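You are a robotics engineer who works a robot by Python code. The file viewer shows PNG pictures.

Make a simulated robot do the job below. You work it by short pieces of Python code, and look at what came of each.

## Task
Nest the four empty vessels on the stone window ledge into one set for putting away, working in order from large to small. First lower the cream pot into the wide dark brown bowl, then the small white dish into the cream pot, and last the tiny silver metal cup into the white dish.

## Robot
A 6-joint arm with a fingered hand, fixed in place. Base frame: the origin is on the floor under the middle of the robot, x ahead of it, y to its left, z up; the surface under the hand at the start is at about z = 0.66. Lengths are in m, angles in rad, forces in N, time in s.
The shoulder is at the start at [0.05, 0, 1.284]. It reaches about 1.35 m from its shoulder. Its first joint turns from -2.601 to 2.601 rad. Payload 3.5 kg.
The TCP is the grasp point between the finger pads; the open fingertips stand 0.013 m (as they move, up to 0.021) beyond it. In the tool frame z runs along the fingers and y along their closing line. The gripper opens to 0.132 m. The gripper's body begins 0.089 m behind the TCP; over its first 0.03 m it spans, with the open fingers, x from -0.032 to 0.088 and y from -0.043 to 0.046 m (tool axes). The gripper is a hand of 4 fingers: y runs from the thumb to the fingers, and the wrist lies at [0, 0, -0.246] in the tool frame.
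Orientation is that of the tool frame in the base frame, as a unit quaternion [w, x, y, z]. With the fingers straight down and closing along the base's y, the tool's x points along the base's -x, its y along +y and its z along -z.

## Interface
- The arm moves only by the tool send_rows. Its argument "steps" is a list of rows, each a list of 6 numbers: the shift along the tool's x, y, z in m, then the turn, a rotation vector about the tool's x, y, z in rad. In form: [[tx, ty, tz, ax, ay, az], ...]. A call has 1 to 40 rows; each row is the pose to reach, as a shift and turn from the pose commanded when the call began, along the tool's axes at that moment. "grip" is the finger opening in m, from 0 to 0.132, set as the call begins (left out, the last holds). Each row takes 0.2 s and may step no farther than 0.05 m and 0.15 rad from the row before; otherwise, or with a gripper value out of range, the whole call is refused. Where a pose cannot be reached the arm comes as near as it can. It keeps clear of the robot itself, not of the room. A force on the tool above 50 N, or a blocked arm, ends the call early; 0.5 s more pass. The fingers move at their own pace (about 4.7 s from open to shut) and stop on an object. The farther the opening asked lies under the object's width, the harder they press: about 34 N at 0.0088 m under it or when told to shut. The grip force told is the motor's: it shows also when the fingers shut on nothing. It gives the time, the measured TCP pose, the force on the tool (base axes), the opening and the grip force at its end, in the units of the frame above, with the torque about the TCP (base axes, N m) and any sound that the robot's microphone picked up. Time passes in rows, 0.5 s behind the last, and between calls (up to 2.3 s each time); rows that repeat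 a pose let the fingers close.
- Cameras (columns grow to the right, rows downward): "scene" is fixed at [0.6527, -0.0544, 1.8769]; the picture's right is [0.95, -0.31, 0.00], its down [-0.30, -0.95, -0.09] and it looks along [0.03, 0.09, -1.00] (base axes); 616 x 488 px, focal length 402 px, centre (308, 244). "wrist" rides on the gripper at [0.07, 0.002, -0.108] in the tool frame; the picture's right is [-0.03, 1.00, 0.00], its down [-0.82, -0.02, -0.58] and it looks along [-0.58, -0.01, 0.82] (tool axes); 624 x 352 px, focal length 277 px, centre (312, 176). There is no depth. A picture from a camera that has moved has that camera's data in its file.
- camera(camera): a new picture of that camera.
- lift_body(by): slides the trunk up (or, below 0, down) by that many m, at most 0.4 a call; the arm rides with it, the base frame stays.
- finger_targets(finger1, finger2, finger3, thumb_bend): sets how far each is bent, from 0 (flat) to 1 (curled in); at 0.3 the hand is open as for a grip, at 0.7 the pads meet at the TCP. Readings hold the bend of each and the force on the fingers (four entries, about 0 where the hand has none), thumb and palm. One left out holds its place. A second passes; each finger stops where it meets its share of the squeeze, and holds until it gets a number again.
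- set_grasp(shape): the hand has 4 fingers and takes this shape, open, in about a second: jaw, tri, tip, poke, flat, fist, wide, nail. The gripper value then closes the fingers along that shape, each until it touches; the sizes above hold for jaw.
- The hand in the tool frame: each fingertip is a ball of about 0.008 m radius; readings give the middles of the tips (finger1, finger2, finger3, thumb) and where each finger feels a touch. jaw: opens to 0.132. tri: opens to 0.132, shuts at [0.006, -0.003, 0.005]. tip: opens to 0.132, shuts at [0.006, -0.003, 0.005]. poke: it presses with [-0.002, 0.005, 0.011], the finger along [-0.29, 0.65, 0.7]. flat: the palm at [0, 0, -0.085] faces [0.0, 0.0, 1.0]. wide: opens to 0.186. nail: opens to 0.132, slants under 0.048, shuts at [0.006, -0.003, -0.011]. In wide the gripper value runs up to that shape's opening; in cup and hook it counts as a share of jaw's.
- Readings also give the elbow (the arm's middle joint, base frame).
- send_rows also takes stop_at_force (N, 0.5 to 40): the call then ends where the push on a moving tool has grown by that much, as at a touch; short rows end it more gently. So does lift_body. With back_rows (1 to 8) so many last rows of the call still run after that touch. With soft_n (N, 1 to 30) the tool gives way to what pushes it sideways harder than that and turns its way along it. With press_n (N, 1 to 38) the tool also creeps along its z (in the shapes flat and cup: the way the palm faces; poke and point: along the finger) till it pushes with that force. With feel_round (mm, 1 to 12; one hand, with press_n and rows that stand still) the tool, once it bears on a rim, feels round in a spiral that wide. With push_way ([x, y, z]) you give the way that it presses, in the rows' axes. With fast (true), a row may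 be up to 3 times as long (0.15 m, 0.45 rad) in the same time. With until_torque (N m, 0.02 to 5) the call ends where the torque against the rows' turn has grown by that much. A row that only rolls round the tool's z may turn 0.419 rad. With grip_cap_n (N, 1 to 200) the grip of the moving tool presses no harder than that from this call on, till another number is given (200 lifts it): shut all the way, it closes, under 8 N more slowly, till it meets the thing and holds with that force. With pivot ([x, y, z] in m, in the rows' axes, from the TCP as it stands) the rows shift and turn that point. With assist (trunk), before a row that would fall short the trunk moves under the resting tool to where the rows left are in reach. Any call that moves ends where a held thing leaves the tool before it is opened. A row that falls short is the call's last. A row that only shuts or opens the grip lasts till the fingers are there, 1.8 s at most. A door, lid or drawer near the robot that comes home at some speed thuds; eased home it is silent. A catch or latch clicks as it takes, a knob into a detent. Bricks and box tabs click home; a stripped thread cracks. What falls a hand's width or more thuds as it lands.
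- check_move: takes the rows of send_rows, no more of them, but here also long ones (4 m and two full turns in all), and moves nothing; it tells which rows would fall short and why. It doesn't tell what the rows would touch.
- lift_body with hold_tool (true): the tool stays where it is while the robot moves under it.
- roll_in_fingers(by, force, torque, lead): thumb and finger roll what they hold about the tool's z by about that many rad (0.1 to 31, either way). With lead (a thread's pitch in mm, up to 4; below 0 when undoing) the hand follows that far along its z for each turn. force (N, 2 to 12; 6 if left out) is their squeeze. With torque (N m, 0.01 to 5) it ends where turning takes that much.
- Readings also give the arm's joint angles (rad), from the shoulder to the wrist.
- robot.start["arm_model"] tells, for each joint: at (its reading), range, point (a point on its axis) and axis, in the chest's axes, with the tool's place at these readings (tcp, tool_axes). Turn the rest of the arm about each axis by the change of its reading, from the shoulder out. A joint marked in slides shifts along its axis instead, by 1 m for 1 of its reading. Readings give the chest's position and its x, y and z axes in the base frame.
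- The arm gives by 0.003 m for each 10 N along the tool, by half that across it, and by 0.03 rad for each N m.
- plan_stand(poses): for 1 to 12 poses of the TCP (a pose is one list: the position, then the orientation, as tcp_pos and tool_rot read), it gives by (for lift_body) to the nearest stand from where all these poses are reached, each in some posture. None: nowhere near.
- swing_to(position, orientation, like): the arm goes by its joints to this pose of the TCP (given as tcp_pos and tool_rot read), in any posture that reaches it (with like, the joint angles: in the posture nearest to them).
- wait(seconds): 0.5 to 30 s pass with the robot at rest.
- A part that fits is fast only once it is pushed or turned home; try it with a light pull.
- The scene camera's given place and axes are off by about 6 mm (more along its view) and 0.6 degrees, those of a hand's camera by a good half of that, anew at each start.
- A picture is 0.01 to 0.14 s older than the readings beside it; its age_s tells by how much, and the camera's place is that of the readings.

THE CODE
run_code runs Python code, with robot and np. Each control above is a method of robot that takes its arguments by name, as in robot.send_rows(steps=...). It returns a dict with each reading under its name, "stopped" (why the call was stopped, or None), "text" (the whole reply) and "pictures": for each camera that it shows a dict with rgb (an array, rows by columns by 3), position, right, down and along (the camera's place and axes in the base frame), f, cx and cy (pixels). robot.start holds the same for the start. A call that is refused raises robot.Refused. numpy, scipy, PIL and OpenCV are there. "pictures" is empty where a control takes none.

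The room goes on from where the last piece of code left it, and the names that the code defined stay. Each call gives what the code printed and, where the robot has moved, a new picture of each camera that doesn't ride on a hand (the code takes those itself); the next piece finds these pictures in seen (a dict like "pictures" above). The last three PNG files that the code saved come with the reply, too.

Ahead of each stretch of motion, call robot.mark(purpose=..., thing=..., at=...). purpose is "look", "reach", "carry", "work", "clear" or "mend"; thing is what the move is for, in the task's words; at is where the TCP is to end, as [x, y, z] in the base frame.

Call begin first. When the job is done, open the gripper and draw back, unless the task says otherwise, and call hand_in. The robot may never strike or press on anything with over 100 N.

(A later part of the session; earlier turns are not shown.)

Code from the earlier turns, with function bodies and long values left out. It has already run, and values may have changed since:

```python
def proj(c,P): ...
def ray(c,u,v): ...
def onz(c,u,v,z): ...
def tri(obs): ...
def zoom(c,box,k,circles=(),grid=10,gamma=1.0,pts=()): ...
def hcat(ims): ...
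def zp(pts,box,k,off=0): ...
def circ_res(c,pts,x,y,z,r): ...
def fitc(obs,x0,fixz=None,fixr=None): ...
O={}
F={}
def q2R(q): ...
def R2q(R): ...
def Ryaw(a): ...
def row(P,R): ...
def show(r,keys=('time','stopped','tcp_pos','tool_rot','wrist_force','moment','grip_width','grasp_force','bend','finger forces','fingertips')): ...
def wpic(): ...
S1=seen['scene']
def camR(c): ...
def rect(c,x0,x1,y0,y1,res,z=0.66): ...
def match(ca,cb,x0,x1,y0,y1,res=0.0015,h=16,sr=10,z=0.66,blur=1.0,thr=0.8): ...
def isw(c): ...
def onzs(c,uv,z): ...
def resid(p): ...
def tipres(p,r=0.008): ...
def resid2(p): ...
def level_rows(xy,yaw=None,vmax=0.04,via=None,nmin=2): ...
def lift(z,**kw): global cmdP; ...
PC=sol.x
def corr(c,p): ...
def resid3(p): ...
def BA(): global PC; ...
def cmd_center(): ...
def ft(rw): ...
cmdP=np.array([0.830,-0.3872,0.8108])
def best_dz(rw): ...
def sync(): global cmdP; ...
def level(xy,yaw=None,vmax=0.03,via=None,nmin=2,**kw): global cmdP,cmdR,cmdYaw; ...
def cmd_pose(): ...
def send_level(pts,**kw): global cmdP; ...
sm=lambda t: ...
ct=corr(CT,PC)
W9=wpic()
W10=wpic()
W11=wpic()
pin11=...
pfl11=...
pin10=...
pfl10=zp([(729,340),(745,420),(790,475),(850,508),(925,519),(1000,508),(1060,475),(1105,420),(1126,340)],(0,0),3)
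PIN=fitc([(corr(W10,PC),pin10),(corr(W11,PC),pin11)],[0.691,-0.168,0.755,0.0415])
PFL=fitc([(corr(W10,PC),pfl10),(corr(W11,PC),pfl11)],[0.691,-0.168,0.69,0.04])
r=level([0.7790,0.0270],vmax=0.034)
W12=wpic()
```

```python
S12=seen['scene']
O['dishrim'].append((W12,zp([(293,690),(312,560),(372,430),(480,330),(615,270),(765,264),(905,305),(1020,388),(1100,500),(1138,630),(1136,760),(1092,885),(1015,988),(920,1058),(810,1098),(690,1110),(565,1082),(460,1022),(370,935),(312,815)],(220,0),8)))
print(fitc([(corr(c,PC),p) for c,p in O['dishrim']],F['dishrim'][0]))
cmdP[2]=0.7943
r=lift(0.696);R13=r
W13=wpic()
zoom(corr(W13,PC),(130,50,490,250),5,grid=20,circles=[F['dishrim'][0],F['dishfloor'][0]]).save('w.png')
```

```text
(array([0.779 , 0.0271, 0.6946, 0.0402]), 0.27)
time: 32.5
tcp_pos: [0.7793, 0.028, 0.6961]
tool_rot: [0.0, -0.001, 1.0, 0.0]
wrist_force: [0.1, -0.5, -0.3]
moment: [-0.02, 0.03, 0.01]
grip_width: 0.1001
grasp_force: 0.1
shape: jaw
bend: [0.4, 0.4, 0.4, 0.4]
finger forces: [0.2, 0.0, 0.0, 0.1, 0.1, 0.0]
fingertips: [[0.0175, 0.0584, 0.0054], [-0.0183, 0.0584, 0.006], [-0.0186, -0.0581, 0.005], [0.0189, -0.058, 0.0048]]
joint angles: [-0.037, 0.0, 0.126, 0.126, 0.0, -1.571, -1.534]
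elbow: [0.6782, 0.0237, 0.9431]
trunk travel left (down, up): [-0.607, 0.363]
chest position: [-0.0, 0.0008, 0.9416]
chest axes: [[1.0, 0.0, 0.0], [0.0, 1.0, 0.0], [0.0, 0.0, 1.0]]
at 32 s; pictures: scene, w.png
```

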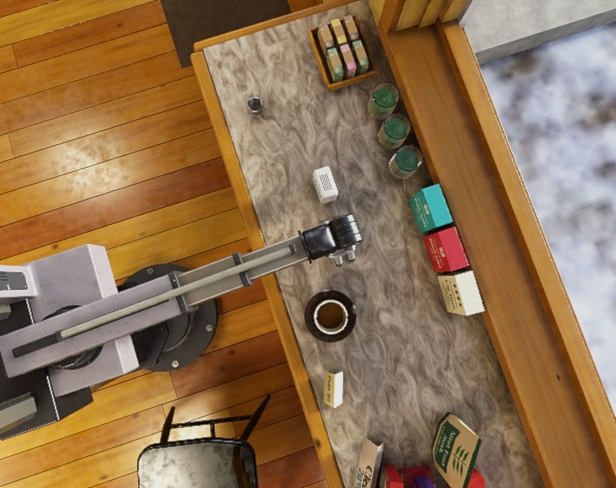

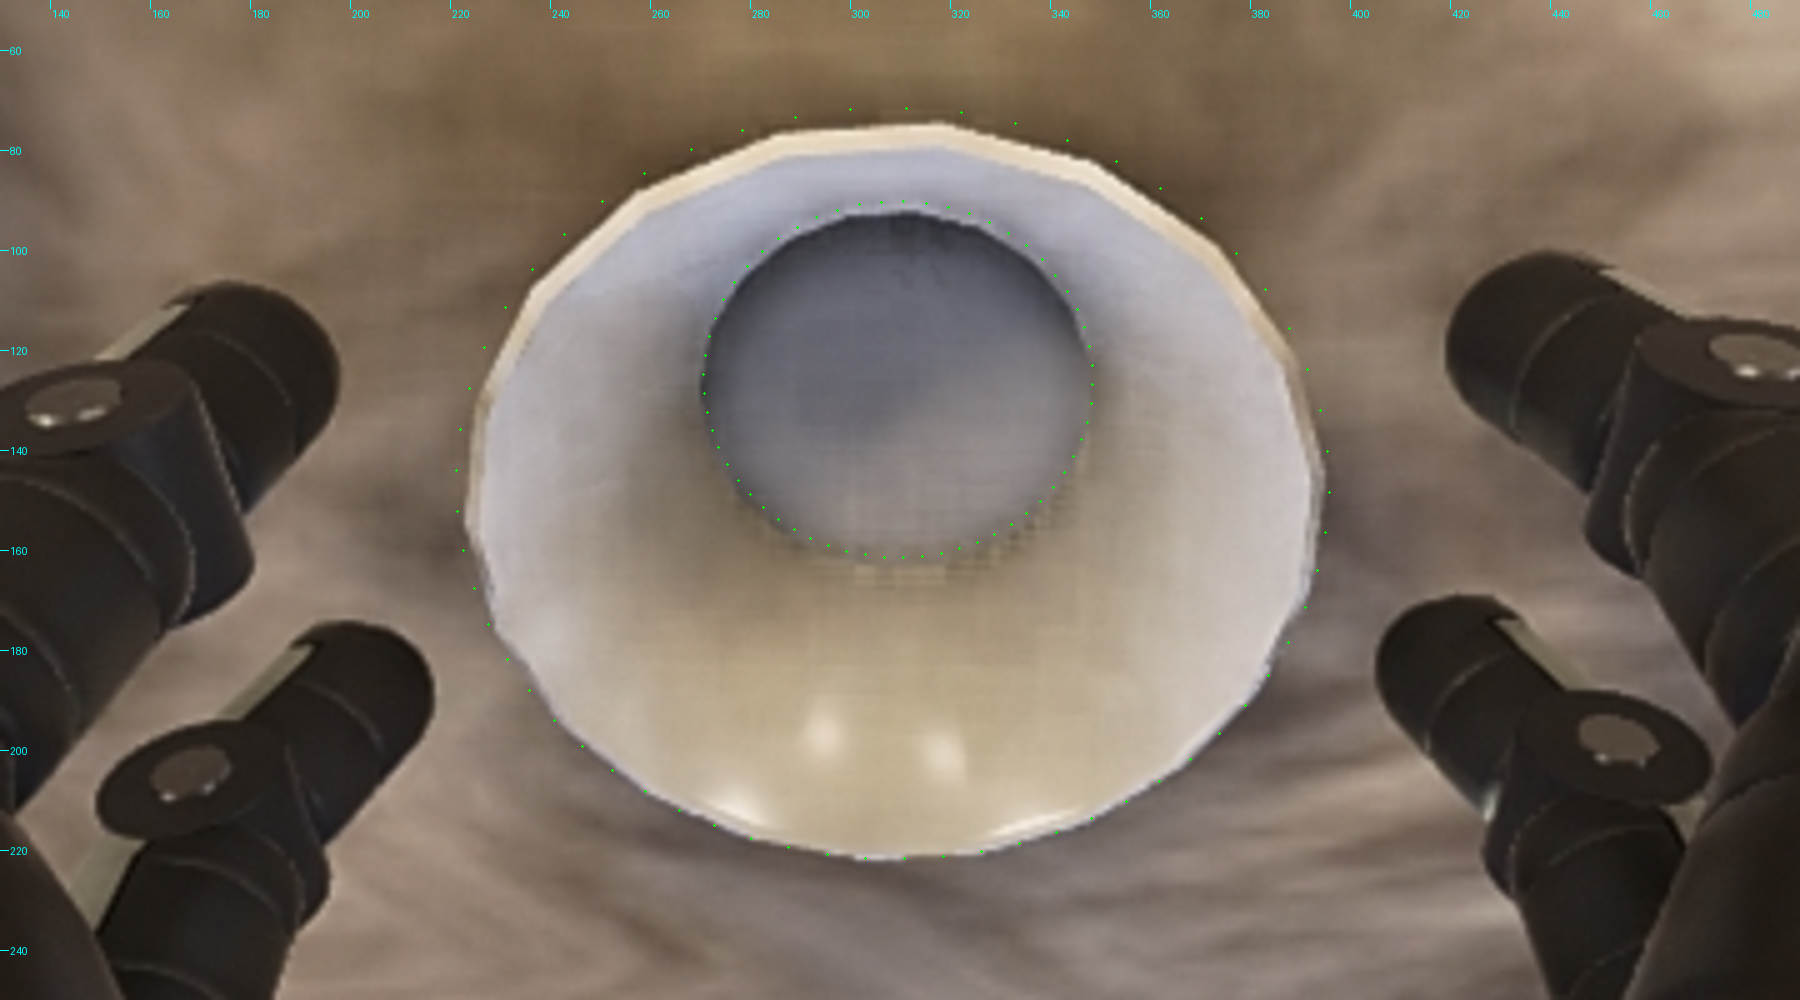

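```python
d13=zp([(463,520),(478,400),(530,287),(635,190),(775,132),(940,122),(1092,160),(1218,243),(1295,355),(1326,475),(1312,590),(1262,690),(1190,765),(1095,820),(985,852),(870,860),(750,838),(645,792),(555,722),(492,630)],(130,50),5)
d13top=zp([(490,410),(545,305),(648,212),(785,157),(940,146),(1085,185),(1208,268),(1283,375),(1311,490)],(130,50),5)
f13=zp([(700,385),(725,300),(790,238),(890,210),(980,228),(1055,285),(1092,370),(1075,470),(1000,538),(895,563),(790,535),(722,470)],(130,50),5)
print(fitc([(corr(c,PC),p) for c,p in O['dishrim']+[(W13,d13)]],F['dishrim'][0]))
print(fitc([(corr(c,PC),p) for c,p in O['dishfloor']+[(W13,f13)]],F['dishfloor'][0]))
for rr in (0.0398,0.0402,0.0406): print(fitc([(ct,d13)],[0,0,0.002,0.04],fixr=rr))
print(fitc([(ct,d13)],[0,0,0.002,0.04],fixz=0.003),fitc([(ct,f13)],[0,0,0.033,0.022],fixz=0.033))
```

```text
(array([0.7791, 0.0269, 0.6948, 0.0401]), 0.37)
(array([0.7784, 0.0268, 0.6641, 0.0218]), 0.3)
(array([ 0.0011, -0.0002,  0.0001,  0.0398]), 0.29)
(array([ 0.0004, -0.0002,  0.0012,  0.0402]), 0.29)
(array([-0.0003, -0.0003,  0.0023,  0.0406]), 0.29)
(array([-0.0008, -0.0003,  0.003 ,  0.0409]), 0.29) (array([ 0.0007, -0.0002,  0.033 ,  0.022 ]), 0.33)
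at 32 s; pictures: none, as the robot has not moved
```

```python
r=robot.send_rows(steps=[[0]*6,[0]*6],grip=0.063,grip_cap_n=3);show(r)
W14=wpic()
zoom(ct|{'rgb':W14['rgb']},(130,50,490,250),5,grid=20,circles=[[0.0004,-0.0002,0.0012,0.0402]]).save('w.png')
```

```text
time: 34.2
tcp_pos: [0.7794, 0.028, 0.6961]
tool_rot: [0.0, -0.001, 1.0, 0.0]
wrist_force: [-0.5, 0.3, -0.4]
mean force: [-0.06, 0.1, -0.02]
moment: [0.01, 0.02, 0.03]
grip_width: 0.0674
grasp_force: 2.9
shape: jaw
bend: [0.51, 0.52, 0.5, 0.48]
finger forces: [2.3, 1.6, 3.7, 0.0, 0.2, 0.1]
fingertips: [[0.0179, 0.0393, 0.0052], [-0.0189, 0.0377, 0.0046], [-0.0181, -0.0412, 0.0051], [0.0191, -0.0435, 0.0051]]
touch: [[0.0158, 0.0341, 0.0018], [-0.0165, 0.032, 0.0016], [-0.0155, -0.0365, 0.0033], -]
joint angles: [-0.037, 0.0, 0.126, 0.126, 0.0, -1.571, -1.534]
elbow: [0.6782, 0.0237, 0.9431]
joints allow a turn about the tool's z of: [4.538, -1.396]
trunk travel left (down, up): [-0.607, 0.363]
chest position: [-0.0, 0.0008, 0.9416]
chest axes: [[1.0, 0.0, 0.0], [0.0, 1.0, 0.0], [0.0, 0.0, 1.0]]
at 34 s; pictures: scene, w.png
```

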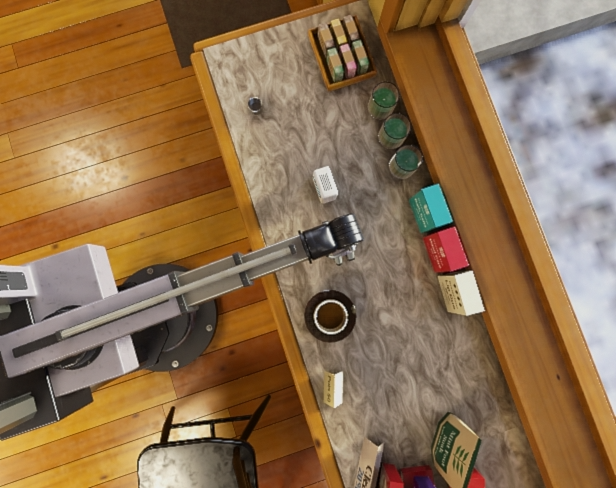

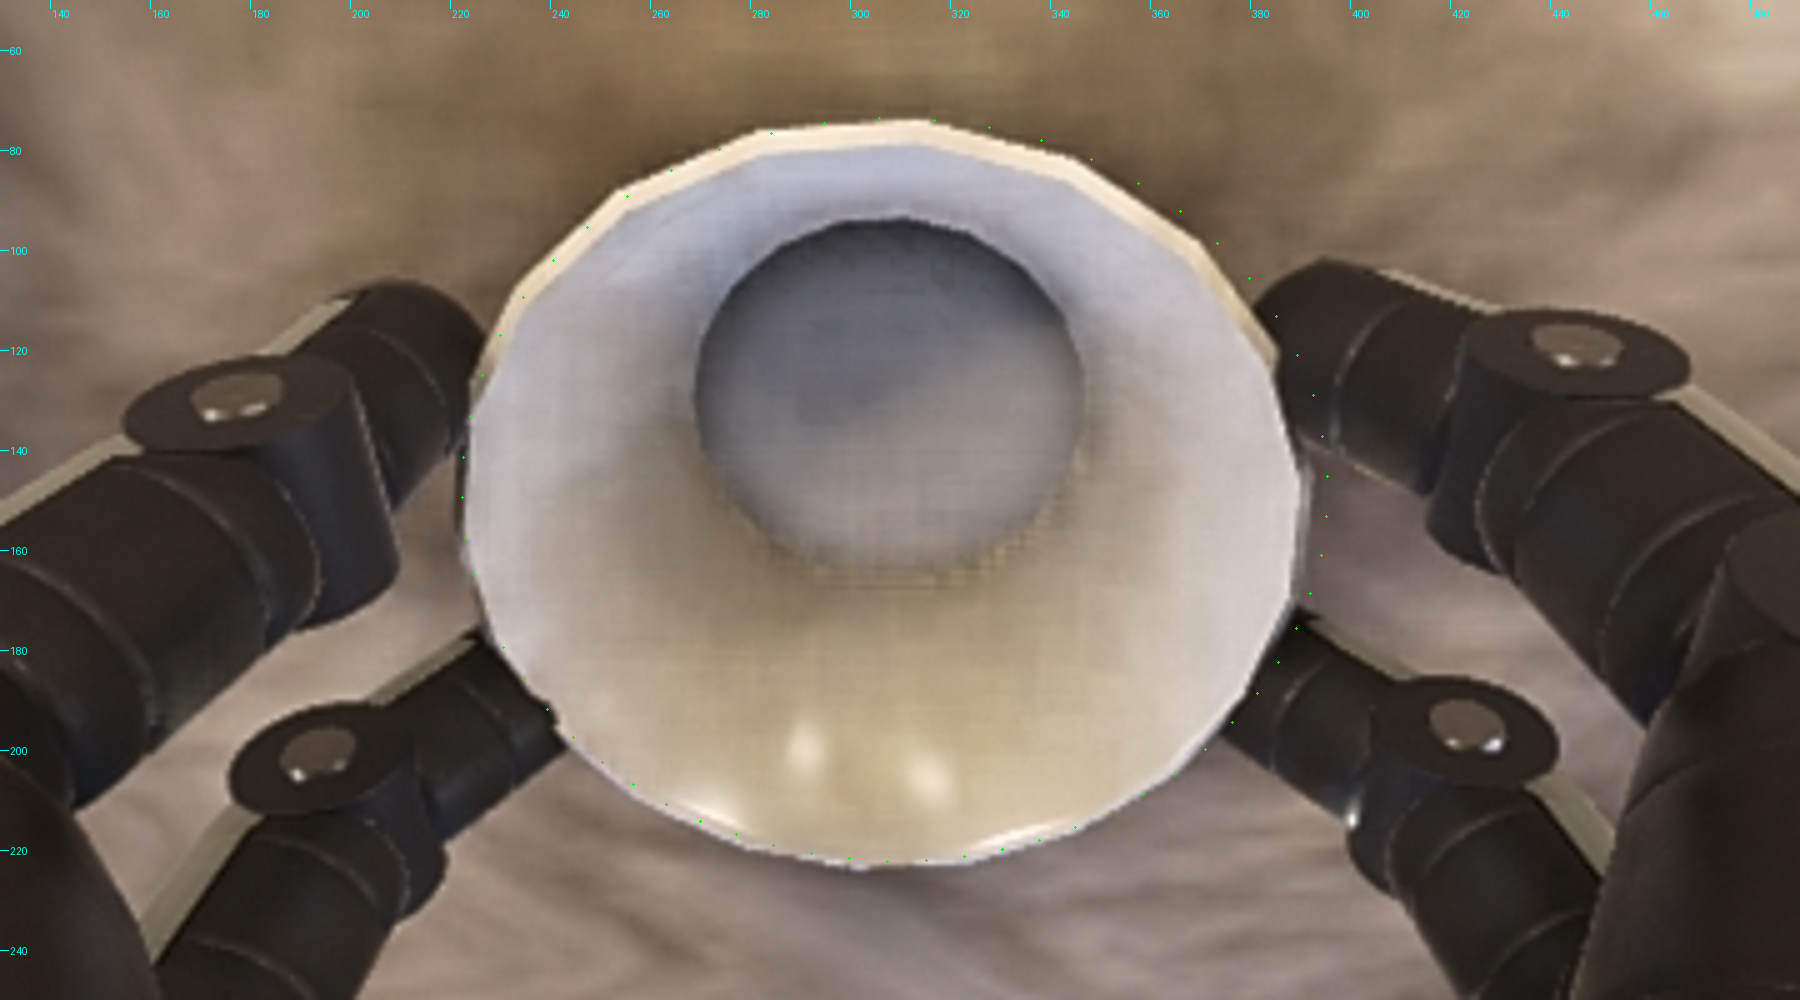

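```python
robot.mark(purpose='carry',thing='small white dish',at=[0.690,-0.167,0.768])
r=lift(0.708)
W15=wpic()
zoom(ct|{'rgb':W15['rgb']},(130,50,490,250),5,grid=20,circles=[[0.0004,-0.0002,0.0012,0.0402]]).save('w.png')
```

```text
time: 34.9
tcp_pos: [0.7794, 0.0273, 0.7086]
tool_rot: [0.0, -0.001, 1.0, 0.0]
wrist_force: [0.5, 1.1, -0.5]
moment: [0.03, 0.0, -0.02]
grip_width: 0.0674
grasp_force: 3.2
shape: jaw
bend: [0.51, 0.52, 0.5, 0.48]
finger forces: [2.4, 1.6, 3.7, 0.0, 0.2, 0.0]
fingertips: [[0.0179, 0.0393, 0.0052], [-0.0189, 0.0377, 0.0046], [-0.0181, -0.0412, 0.0051], [0.0191, -0.0435, 0.0051]]
touch: [[0.0157, 0.0342, 0.0015], [-0.0162, 0.0322, 0.0023], [-0.0168, -0.0361, 0.0038], -]
joint angles: [-0.037, 0.0, 0.126, 0.126, 0.0, -1.571, -1.534]
elbow: [0.6789, 0.0261, 0.9553]
trunk travel left (down, up): [-0.619, 0.351]
chest position: [0.0001, 0.0005, 0.9537]
chest axes: [[1.0, 0.0, 0.0], [0.0, 1.0, 0.0], [0.0, 0.0, 1.0]]
at 35 s; pictures: scene, w.png
```

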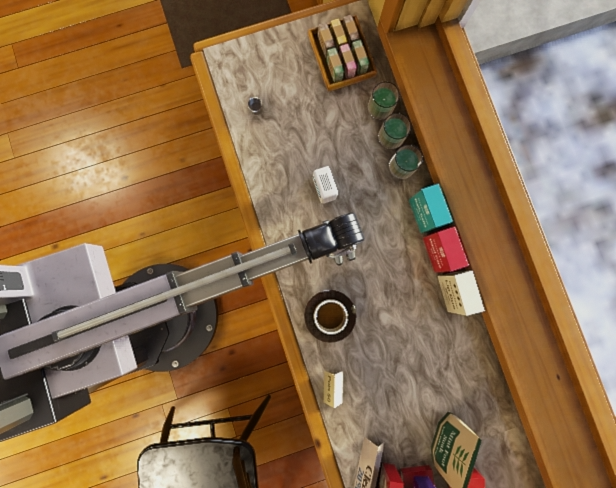

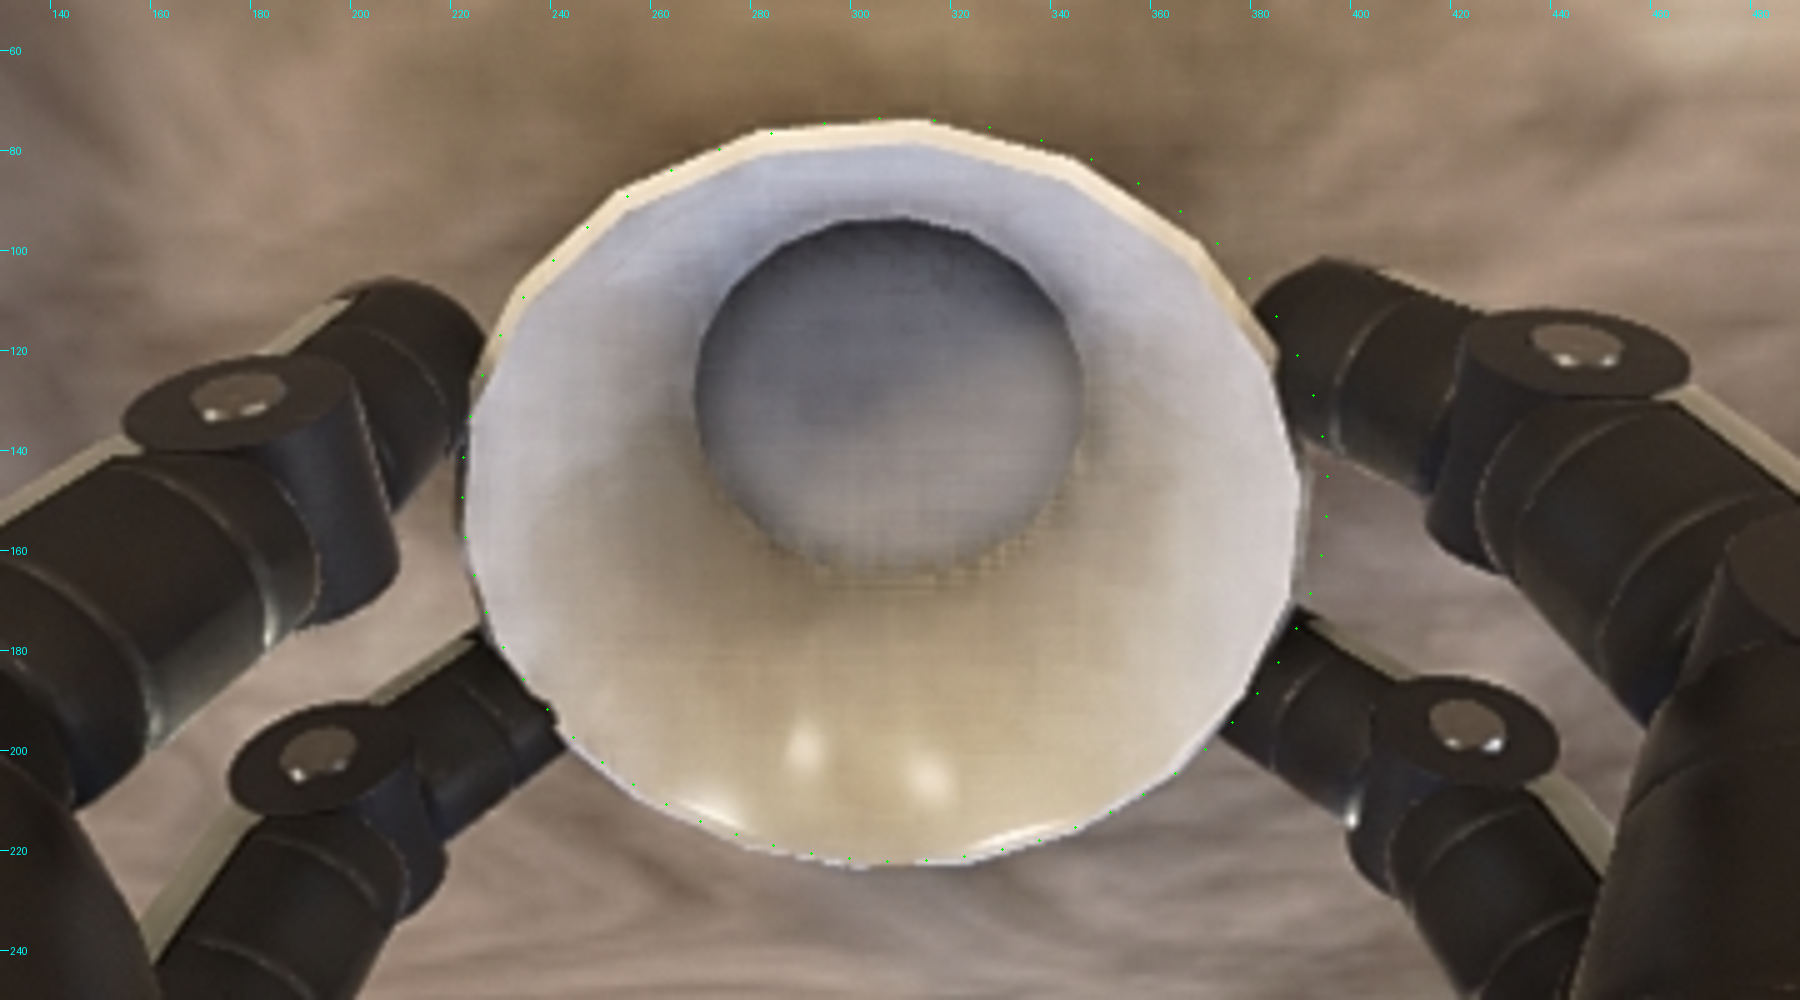

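```python
r=lift(0.812)
print(sync())
r=level([0.6908,-0.1662],vmax=0.026);R16=r
W16=wpic()
POT=[0.691,-0.1675,0.7525,0.0458]
zoom(corr(W16,PC),(160,0,460,240),5,grid=20,circles=[POT,F['bowlrim'][0]]).save('w.png')
```

```text
time: 36.6
tcp_pos: [0.7804, 0.0279, 0.8114]
tool_rot: [0.0, -0.001, 1.0, 0.0]
wrist_force: [0.3, -0.7, -0.4]
moment: [0.0, 0.02, -0.01]
grip_width: 0.0674
grasp_force: 3.0
shape: jaw
bend: [0.51, 0.52, 0.5, 0.48]
finger forces: [2.4, 1.6, 3.6, 0.0, 0.2, 0.0]
fingertips: [[0.0179, 0.0393, 0.0052], [-0.0189, 0.0377, 0.0046], [-0.0181, -0.0412, 0.0051], [0.0191, -0.0435, 0.0051]]
touch: [[0.0158, 0.034, 0.0018], [-0.0157, 0.0322, 0.0011], [-0.0163, -0.0365, 0.0032], -]
joint angles: [-0.037, 0.0, 0.126, 0.126, 0.0, -1.571, -1.534]
elbow: [0.6773, 0.0252, 1.059]
trunk travel left (down, up): [-0.723, 0.247]
chest position: [-0.0001, -0.0004, 1.0582]
chest axes: [[1.0, 0.0, -0.0001], [0.0, 1.0, 0.0], [0.0001, 0.0, 1.0]]
(array([0.7794, 0.0271, 0.8118]), array([-1.e+00,  0.e+00,  7.e-04]), array([0., 1., 0.]))
dz -0.0010000000000000052 -0.003 0.001
time: 39.7
tcp_pos: [0.6902, -0.1675, 0.8113]
tool_rot: [0.0, -0.001, 1.0, 0.0]
wrist_force: [1.2, 0.0, 0.1]
moment: [0.03, -0.01, 0.0]
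grip_width: 0.0674
grasp_force: 2.8
shape: jaw
bend: [0.51, 0.52, 0.5, 0.48]
finger forces: [2.3, 1.7, 3.6, 0.1, 0.1, 0.0]
fingertips: [[0.0179, 0.0393, 0.0052], [-0.0189, 0.0377, 0.0046], [-0.0181, -0.0412, 0.0051], [0.0191, -0.0435, 0.0051]]
touch: [[0.0157, 0.0347, 0.002], [-0.0155, 0.0323, 0.0015], [-0.0168, -0.0362, 0.0041], -]
joint angles: [0.257, 0.0, 0.091, 0.091, 0.0, -1.571, -1.827]
elbow: [0.5911, -0.1436, 1.0576]
joints allow a turn about the tool's z of: [4.712, -1.047]
trunk travel left (down, up): [-0.723, 0.247]
chest position: [-0.0001, -0.0004, 1.0582]
chest axes: [[1.0, 0.0, -0.0001], [0.0, 1.0, 0.0], [0.0001, 0.0, 1.0]]
at 40 s; pictures: scene, w.png
```

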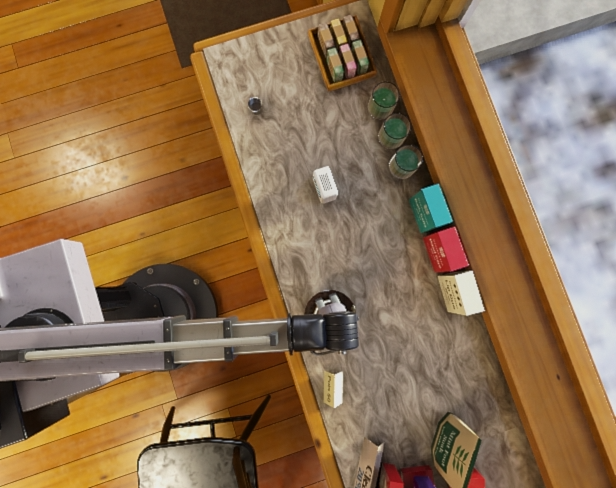

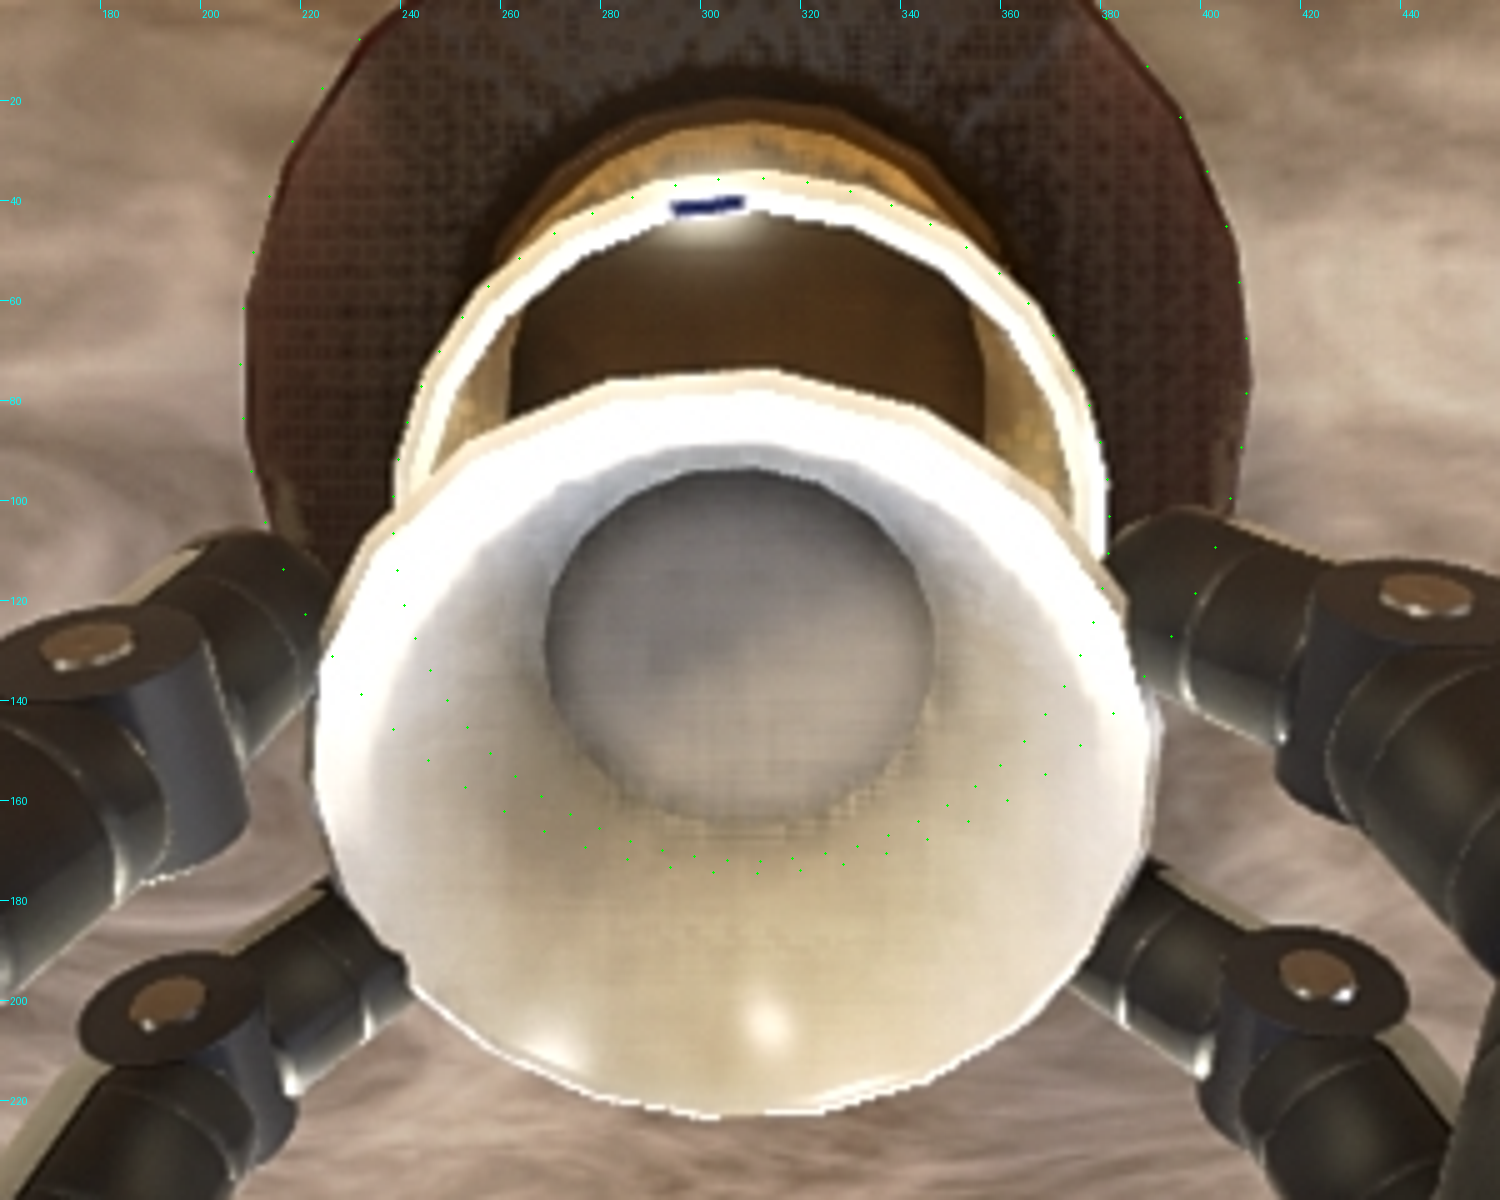

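```python
box=(160,0)
po=zp([(393,490),(418,380),(475,290),(555,222),(660,178),(762,170),(865,187),(955,232),(1030,298),(1085,385),(1108,490)],box,5)
pi_=zp([(433,460),(455,390),(508,315),(582,257),(670,220),(760,211),(855,228),(940,268),(1005,328),(1052,405),(1074,495)],box,5)
do=zp([(305,735),(320,630),(365,545),(465,440),(610,380),(770,369),(925,407),(1050,492),(1128,605),(1161,720),(1148,835),(1098,945),(1020,1028),(930,1080),(820,1113),(710,1119),(595,1097),(485,1045),(405,985),(335,885)],box,5)
print('dish',fitc([(ct,do)],[0,0,0,0.04],fixr=0.0402))
print('pot outer',fitc([(ct,po)],[0,0,0.06,0.046],fixr=0.0461),fitc([(ct,po)],[0,0,0.06,0.046],fixz=0.060))
print('pot top',fitc([(ct,pi_)],[0,0,0.06,0.046],fixz=0.0575))
po11=zp([(308,680),(315,570),(345,465),(415,355),(520,270),(655,210),(795,196),(930,218),(1060,280),(1165,372),(1228,485),(1256,610),(1250,715),(1215,830),(1160,920),(1080,1000),(970,1060),(870,1088),(770,1095),(670,1083),(570,1045),(470,988),(395,905),(340,800)],(180,0),6)
print('W11 outer',fitc([(ct,po11)],[0,0,0.04,0.046],fixr=0.0461),fitc([(corr(W11,PC),po11),(corr(W16,PC),po)],POT))
```

```text
dish (array([ 0.0004, -0.0014,  0.0007,  0.0402]), 0.79)
pot outer (array([-0.0004,  0.0002,  0.0611,  0.0461]), 0.19) (array([0.    , 0.0002, 0.06  , 0.0458]), 0.19)
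pot top (array([0.0011, 0.0003, 0.0575, 0.0409]), 0.12)
W11 outer (array([0.0028, 0.0005, 0.0427, 0.0461]), 0.3) (array([ 0.6871, -0.168 ,  0.7585,  0.044 ]), 0.5)
at 40 s; pictures: none, as the robot has not moved
```

```python
r=lift(0.772);R17=r
W17=wpic()
zoom(W17,(190,40,430,240),6,grid=20).save('w.png')
print(sync())
```

```text
time: 40.6
tcp_pos: [0.6906, -0.1668, 0.7708]
tool_rot: [0.0, -0.001, 1.0, 0.0]
wrist_force: [-0.4, 0.2, -0.8]
moment: [0.0, -0.01, -0.02]
grip_width: 0.0674
grasp_force: 3.2
shape: jaw
bend: [0.51, 0.52, 0.5, 0.48]
finger forces: [2.5, 1.6, 3.6, 0.0, 0.3, 0.1]
fingertips: [[0.0179, 0.0393, 0.0052], [-0.0189, 0.0377, 0.0046], [-0.0181, -0.0412, 0.0051], [0.0191, -0.0435, 0.0051]]
touch: [[0.016, 0.0339, 0.0026], [-0.0161, 0.0317, 0.002], [-0.0157, -0.0364, 0.0027], -]
joint angles: [0.257, 0.0, 0.091, 0.091, 0.0, -1.571, -1.827]
elbow: [0.5945, -0.1423, 1.0134]
trunk travel left (down, up): [-0.683, 0.287]
chest position: [0.0004, 0.0001, 1.0172]
chest axes: [[1.0, 0.0, -0.0001], [0.0, 1.0, 0.0], [0.0001, 0.0, 1.0]]
(array([ 0.69  , -0.1674,  0.7718]), array([-1.e+00,  0.e+00,  7.e-04]), array([0., 1., 0.]))
at 41 s; pictures: scene, w.png
```

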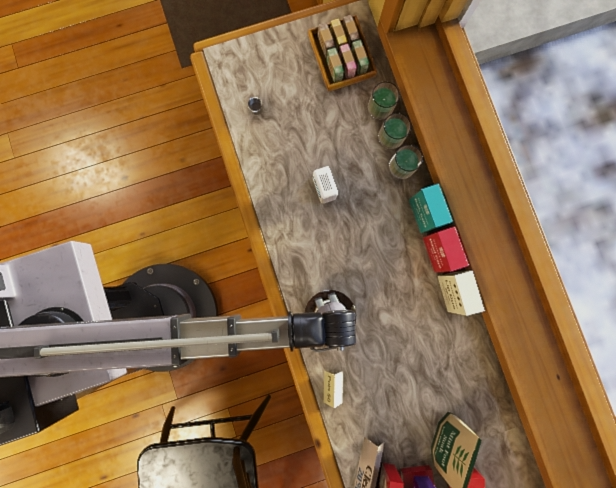

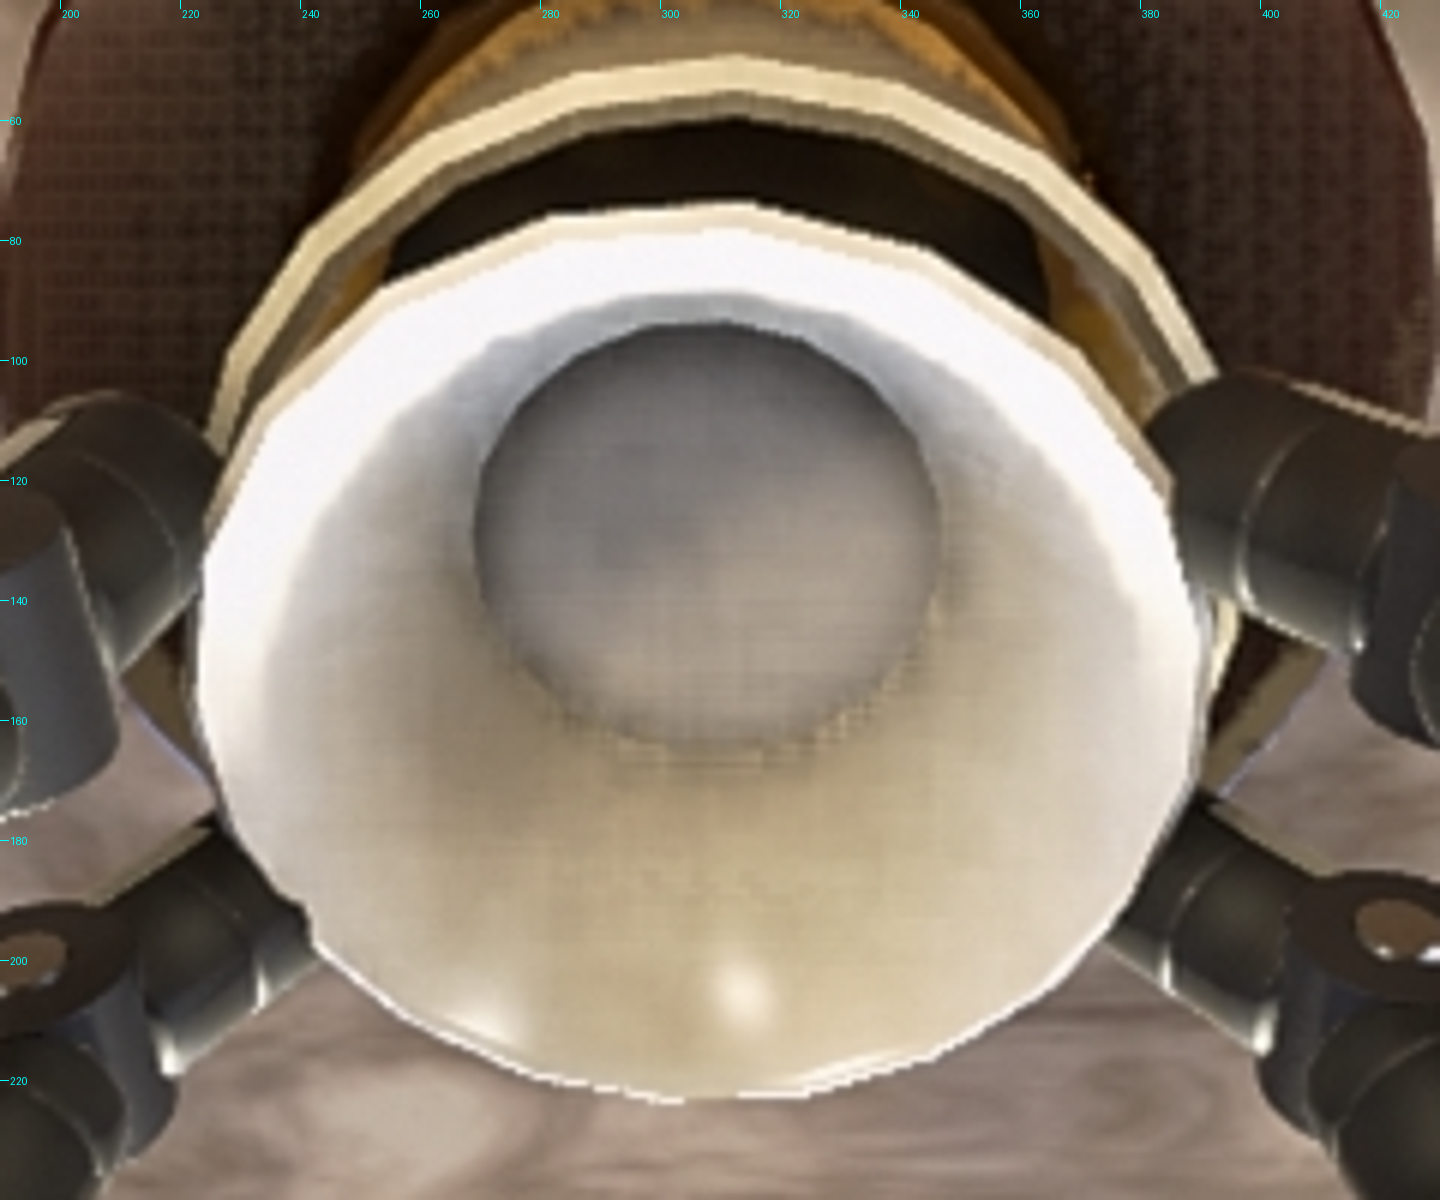

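```python
box=(190,40)
po=zp([(207,435),(225,350),(300,235),(420,138),(570,74),(740,53),(905,80),(1050,150),(1152,252),(1217,370),(1240,625)],box,6)
pt=zp([(250,370),(328,255),(440,168),(580,108),(738,89),(892,116),(1030,180),(1130,272),(1188,380)],box,6)
print('outer',fitc([(ct,po)],[0,0,0.02,0.046],fixr=0.0461),fitc([(ct,po)],[0,0,0.02,0.046],fixz=0.020))
print('crest',fitc([(ct,pt)],[0,0,0.02,0.046],fixz=0.017),fitc([(ct,pt)],[0,0,0.02,0.046],fixr=0.0438))
```

```text
outer (array([-0.0003,  0.0004,  0.0211,  0.0461]), 0.46) (array([0.0003, 0.0004, 0.02  , 0.0457]), 0.46)
crest (array([0.0012, 0.0003, 0.017 , 0.0429]), 0.38) (array([-0.0003,  0.0003,  0.0197,  0.0438]), 0.38)
at 41 s; pictures: none, as the robot has not moved
```

```python
r=level([cmdP[0]+0.0003,cmdP[1]+0.0021],nmin=2)
cmdP[2]=0.7712
r=lift(0.7665);R18=r
W18=wpic()
zoom(W18,(190,40,430,240),6,grid=20).save('w.png')
```

```text
dz -6.071532165918825e-18 -0.0025 0.0025
time: 41.2
tcp_pos: [0.69, -0.1653, 0.7706]
tool_rot: [0.0, -0.001, 1.0, 0.0]
wrist_force: [-0.1, 0.6, -1.4]
moment: [-0.01, -0.02, 0.01]
grip_width: 0.0674
grasp_force: 3.2
shape: jaw
bend: [0.51, 0.52, 0.5, 0.48]
finger forces: [2.3, 1.6, 3.7, 0.0, 0.2, 0.0]
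fingertips: [[0.0179, 0.0393, 0.0052], [-0.0189, 0.0377, 0.0046], [-0.0181, -0.0412, 0.0051], [0.0191, -0.0435, 0.0051]]
touch: [[0.016, 0.034, 0.0024], [-0.0155, 0.032, 0.0022], [-0.0156, -0.0362, 0.0024], -]
joint angles: [0.253, 0.0, 0.091, 0.091, 0.0, -1.571, -1.824]
elbow: [0.5958, -0.142, 1.0164]
joints allow a turn about the tool's z of: [4.712, -1.047]
trunk travel left (down, up): [-0.683, 0.287]
chest position: [0.0, 0.0004, 1.018]
chest axes: [[1.0, 0.0, 0.0], [0.0, 1.0, 0.0], [0.0, 0.0, 1.0]]
time: 41.8
tcp_pos: [0.6896, -0.1664, 0.7673]
tool_rot: [0.0, -0.001, 1.0, 0.0]
wrist_force: [-0.8, -0.9, -1.5]
moment: [0.0, 0.02, 0.06]
grip_width: 0.0674
grasp_force: 3.0
shape: jaw
bend: [0.51, 0.52, 0.5, 0.48]
finger forces: [2.4, 1.6, 3.6, 0.0, 0.2, 0.1]
fingertips: [[0.0179, 0.0393, 0.0052], [-0.0189, 0.0377, 0.0046], [-0.0181, -0.0412, 0.0051], [0.0191, -0.0435, 0.0051]]
touch: [[0.0157, 0.0338, 0.002], [-0.0159, 0.0323, 0.0019], [-0.0157, -0.036, 0.0032], -]
joint angles: [0.253, 0.0, 0.091, 0.091, 0.0, -1.571, -1.824]
elbow: [0.5931, -0.1393, 1.0151]
trunk travel left (down, up): [-0.678, 0.292]
chest position: [0.0006, 0.0006, 1.0134]
chest axes: [[1.0, 0.0, -0.0001], [0.0, 1.0, 0.0], [0.0001, 0.0, 1.0]]
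at 42 s; pictures: scene, w.png
```

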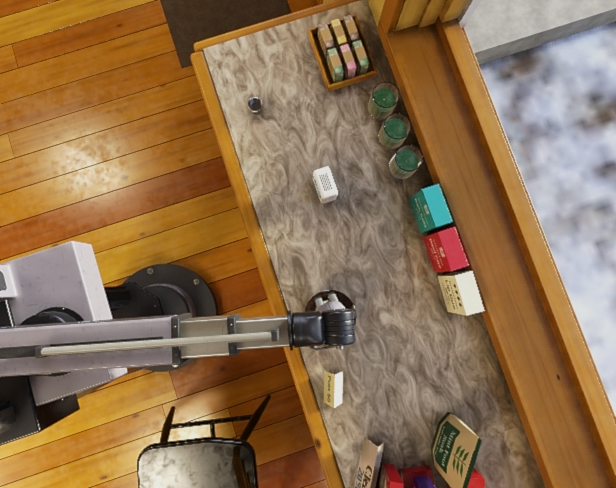

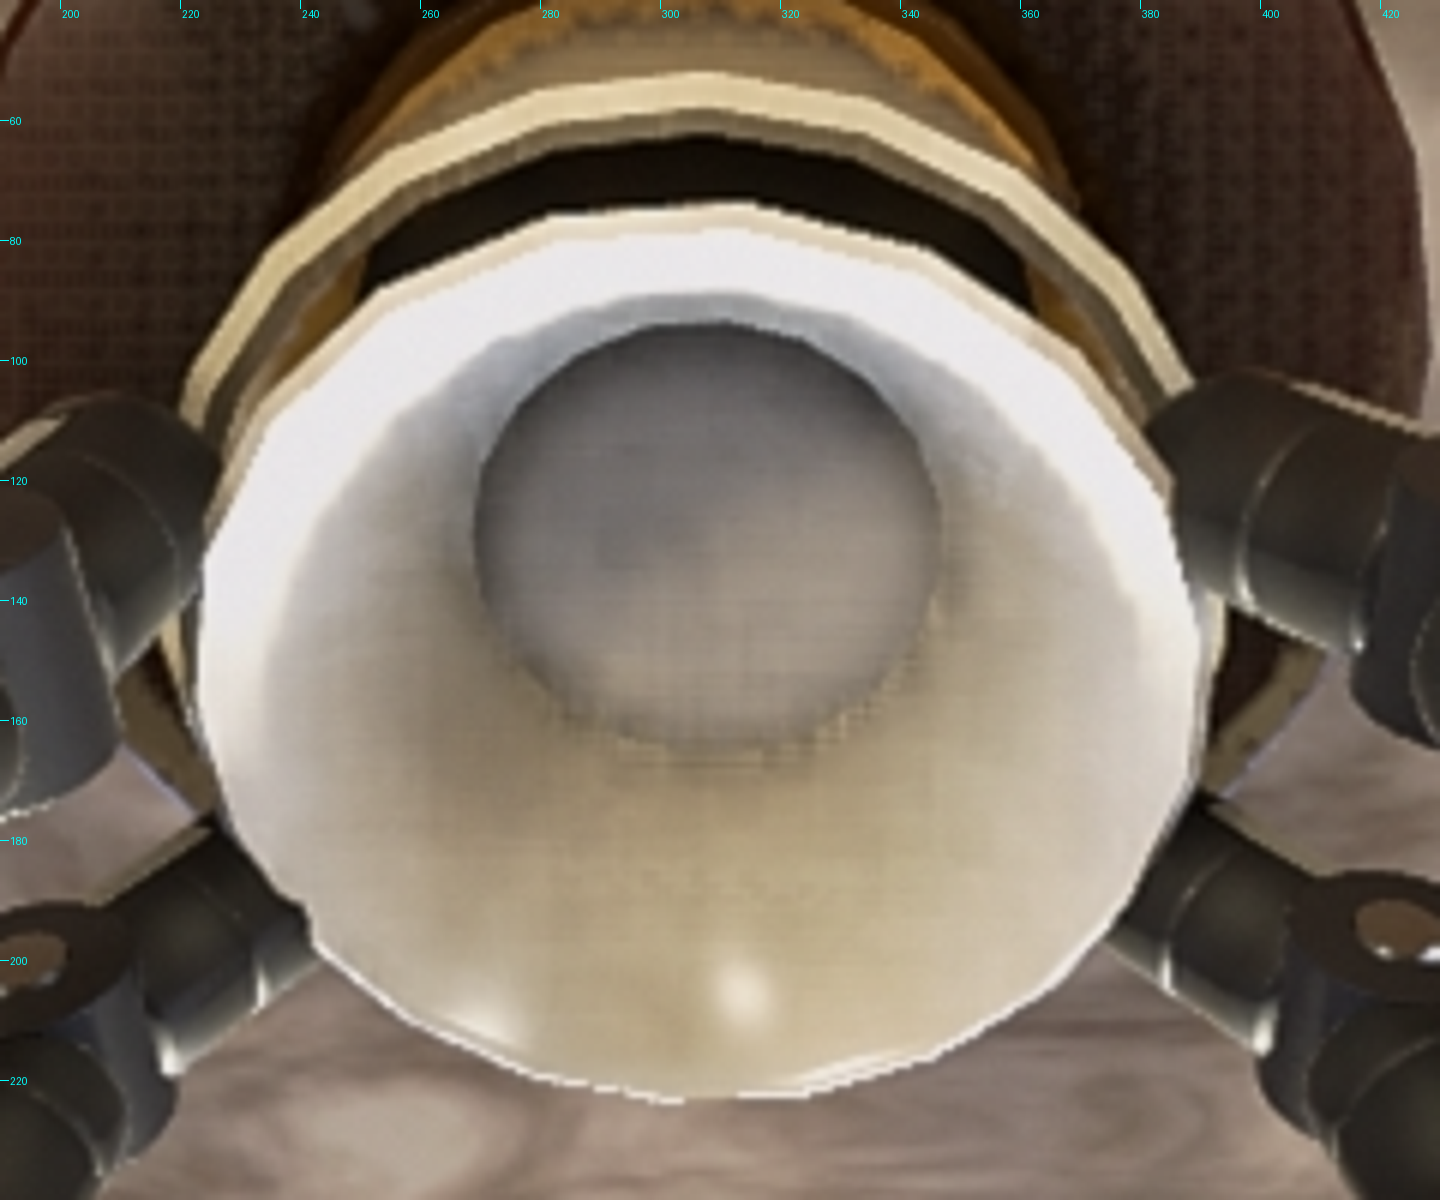

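```python
robot.mark(purpose='clear',thing='small white dish',at=[0.690,-0.165,0.80])
r=robot.send_rows(steps=[[0]*6,[0]*6],grip=0.080);show(r)
W19=wpic()
zoom(W19,(160,0,460,250),5,grid=20).save('w.png')
```

```text
time: 42.8
tcp_pos: [0.6895, -0.1664, 0.7677]
tool_rot: [0.0, -0.001, 1.0, 0.0]
wrist_force: [0.4, 0.7, 0.3]
mean force: [-0.02, 0.19, -0.13]
moment: [-0.03, -0.01, 0.0]
grip_width: 0.08
grasp_force: 0.0
shape: jaw
bend: [0.46, 0.46, 0.46, 0.46]
finger forces: [0.0, 0.0, 0.0, 0.0, 0.0, 0.1]
fingertips: [[0.0179, 0.0477, 0.0051], [-0.0179, 0.0474, 0.0052], [-0.0181, -0.0486, 0.005], [0.0184, -0.0485, 0.0062]]
joint angles: [0.253, 0.0, 0.091, 0.091, 0.0, -1.571, -1.824]
elbow: [0.5931, -0.1393, 1.0151]
joints allow a turn about the tool's z of: [4.712, -1.047]
trunk travel left (down, up): [-0.678, 0.292]
chest position: [0.0005, 0.0006, 1.0137]
chest axes: [[1.0, 0.0, 0.0], [0.0, 1.0, 0.0], [0.0, 0.0, 1.0]]
at 43 s; pictures: scene, w.png
```

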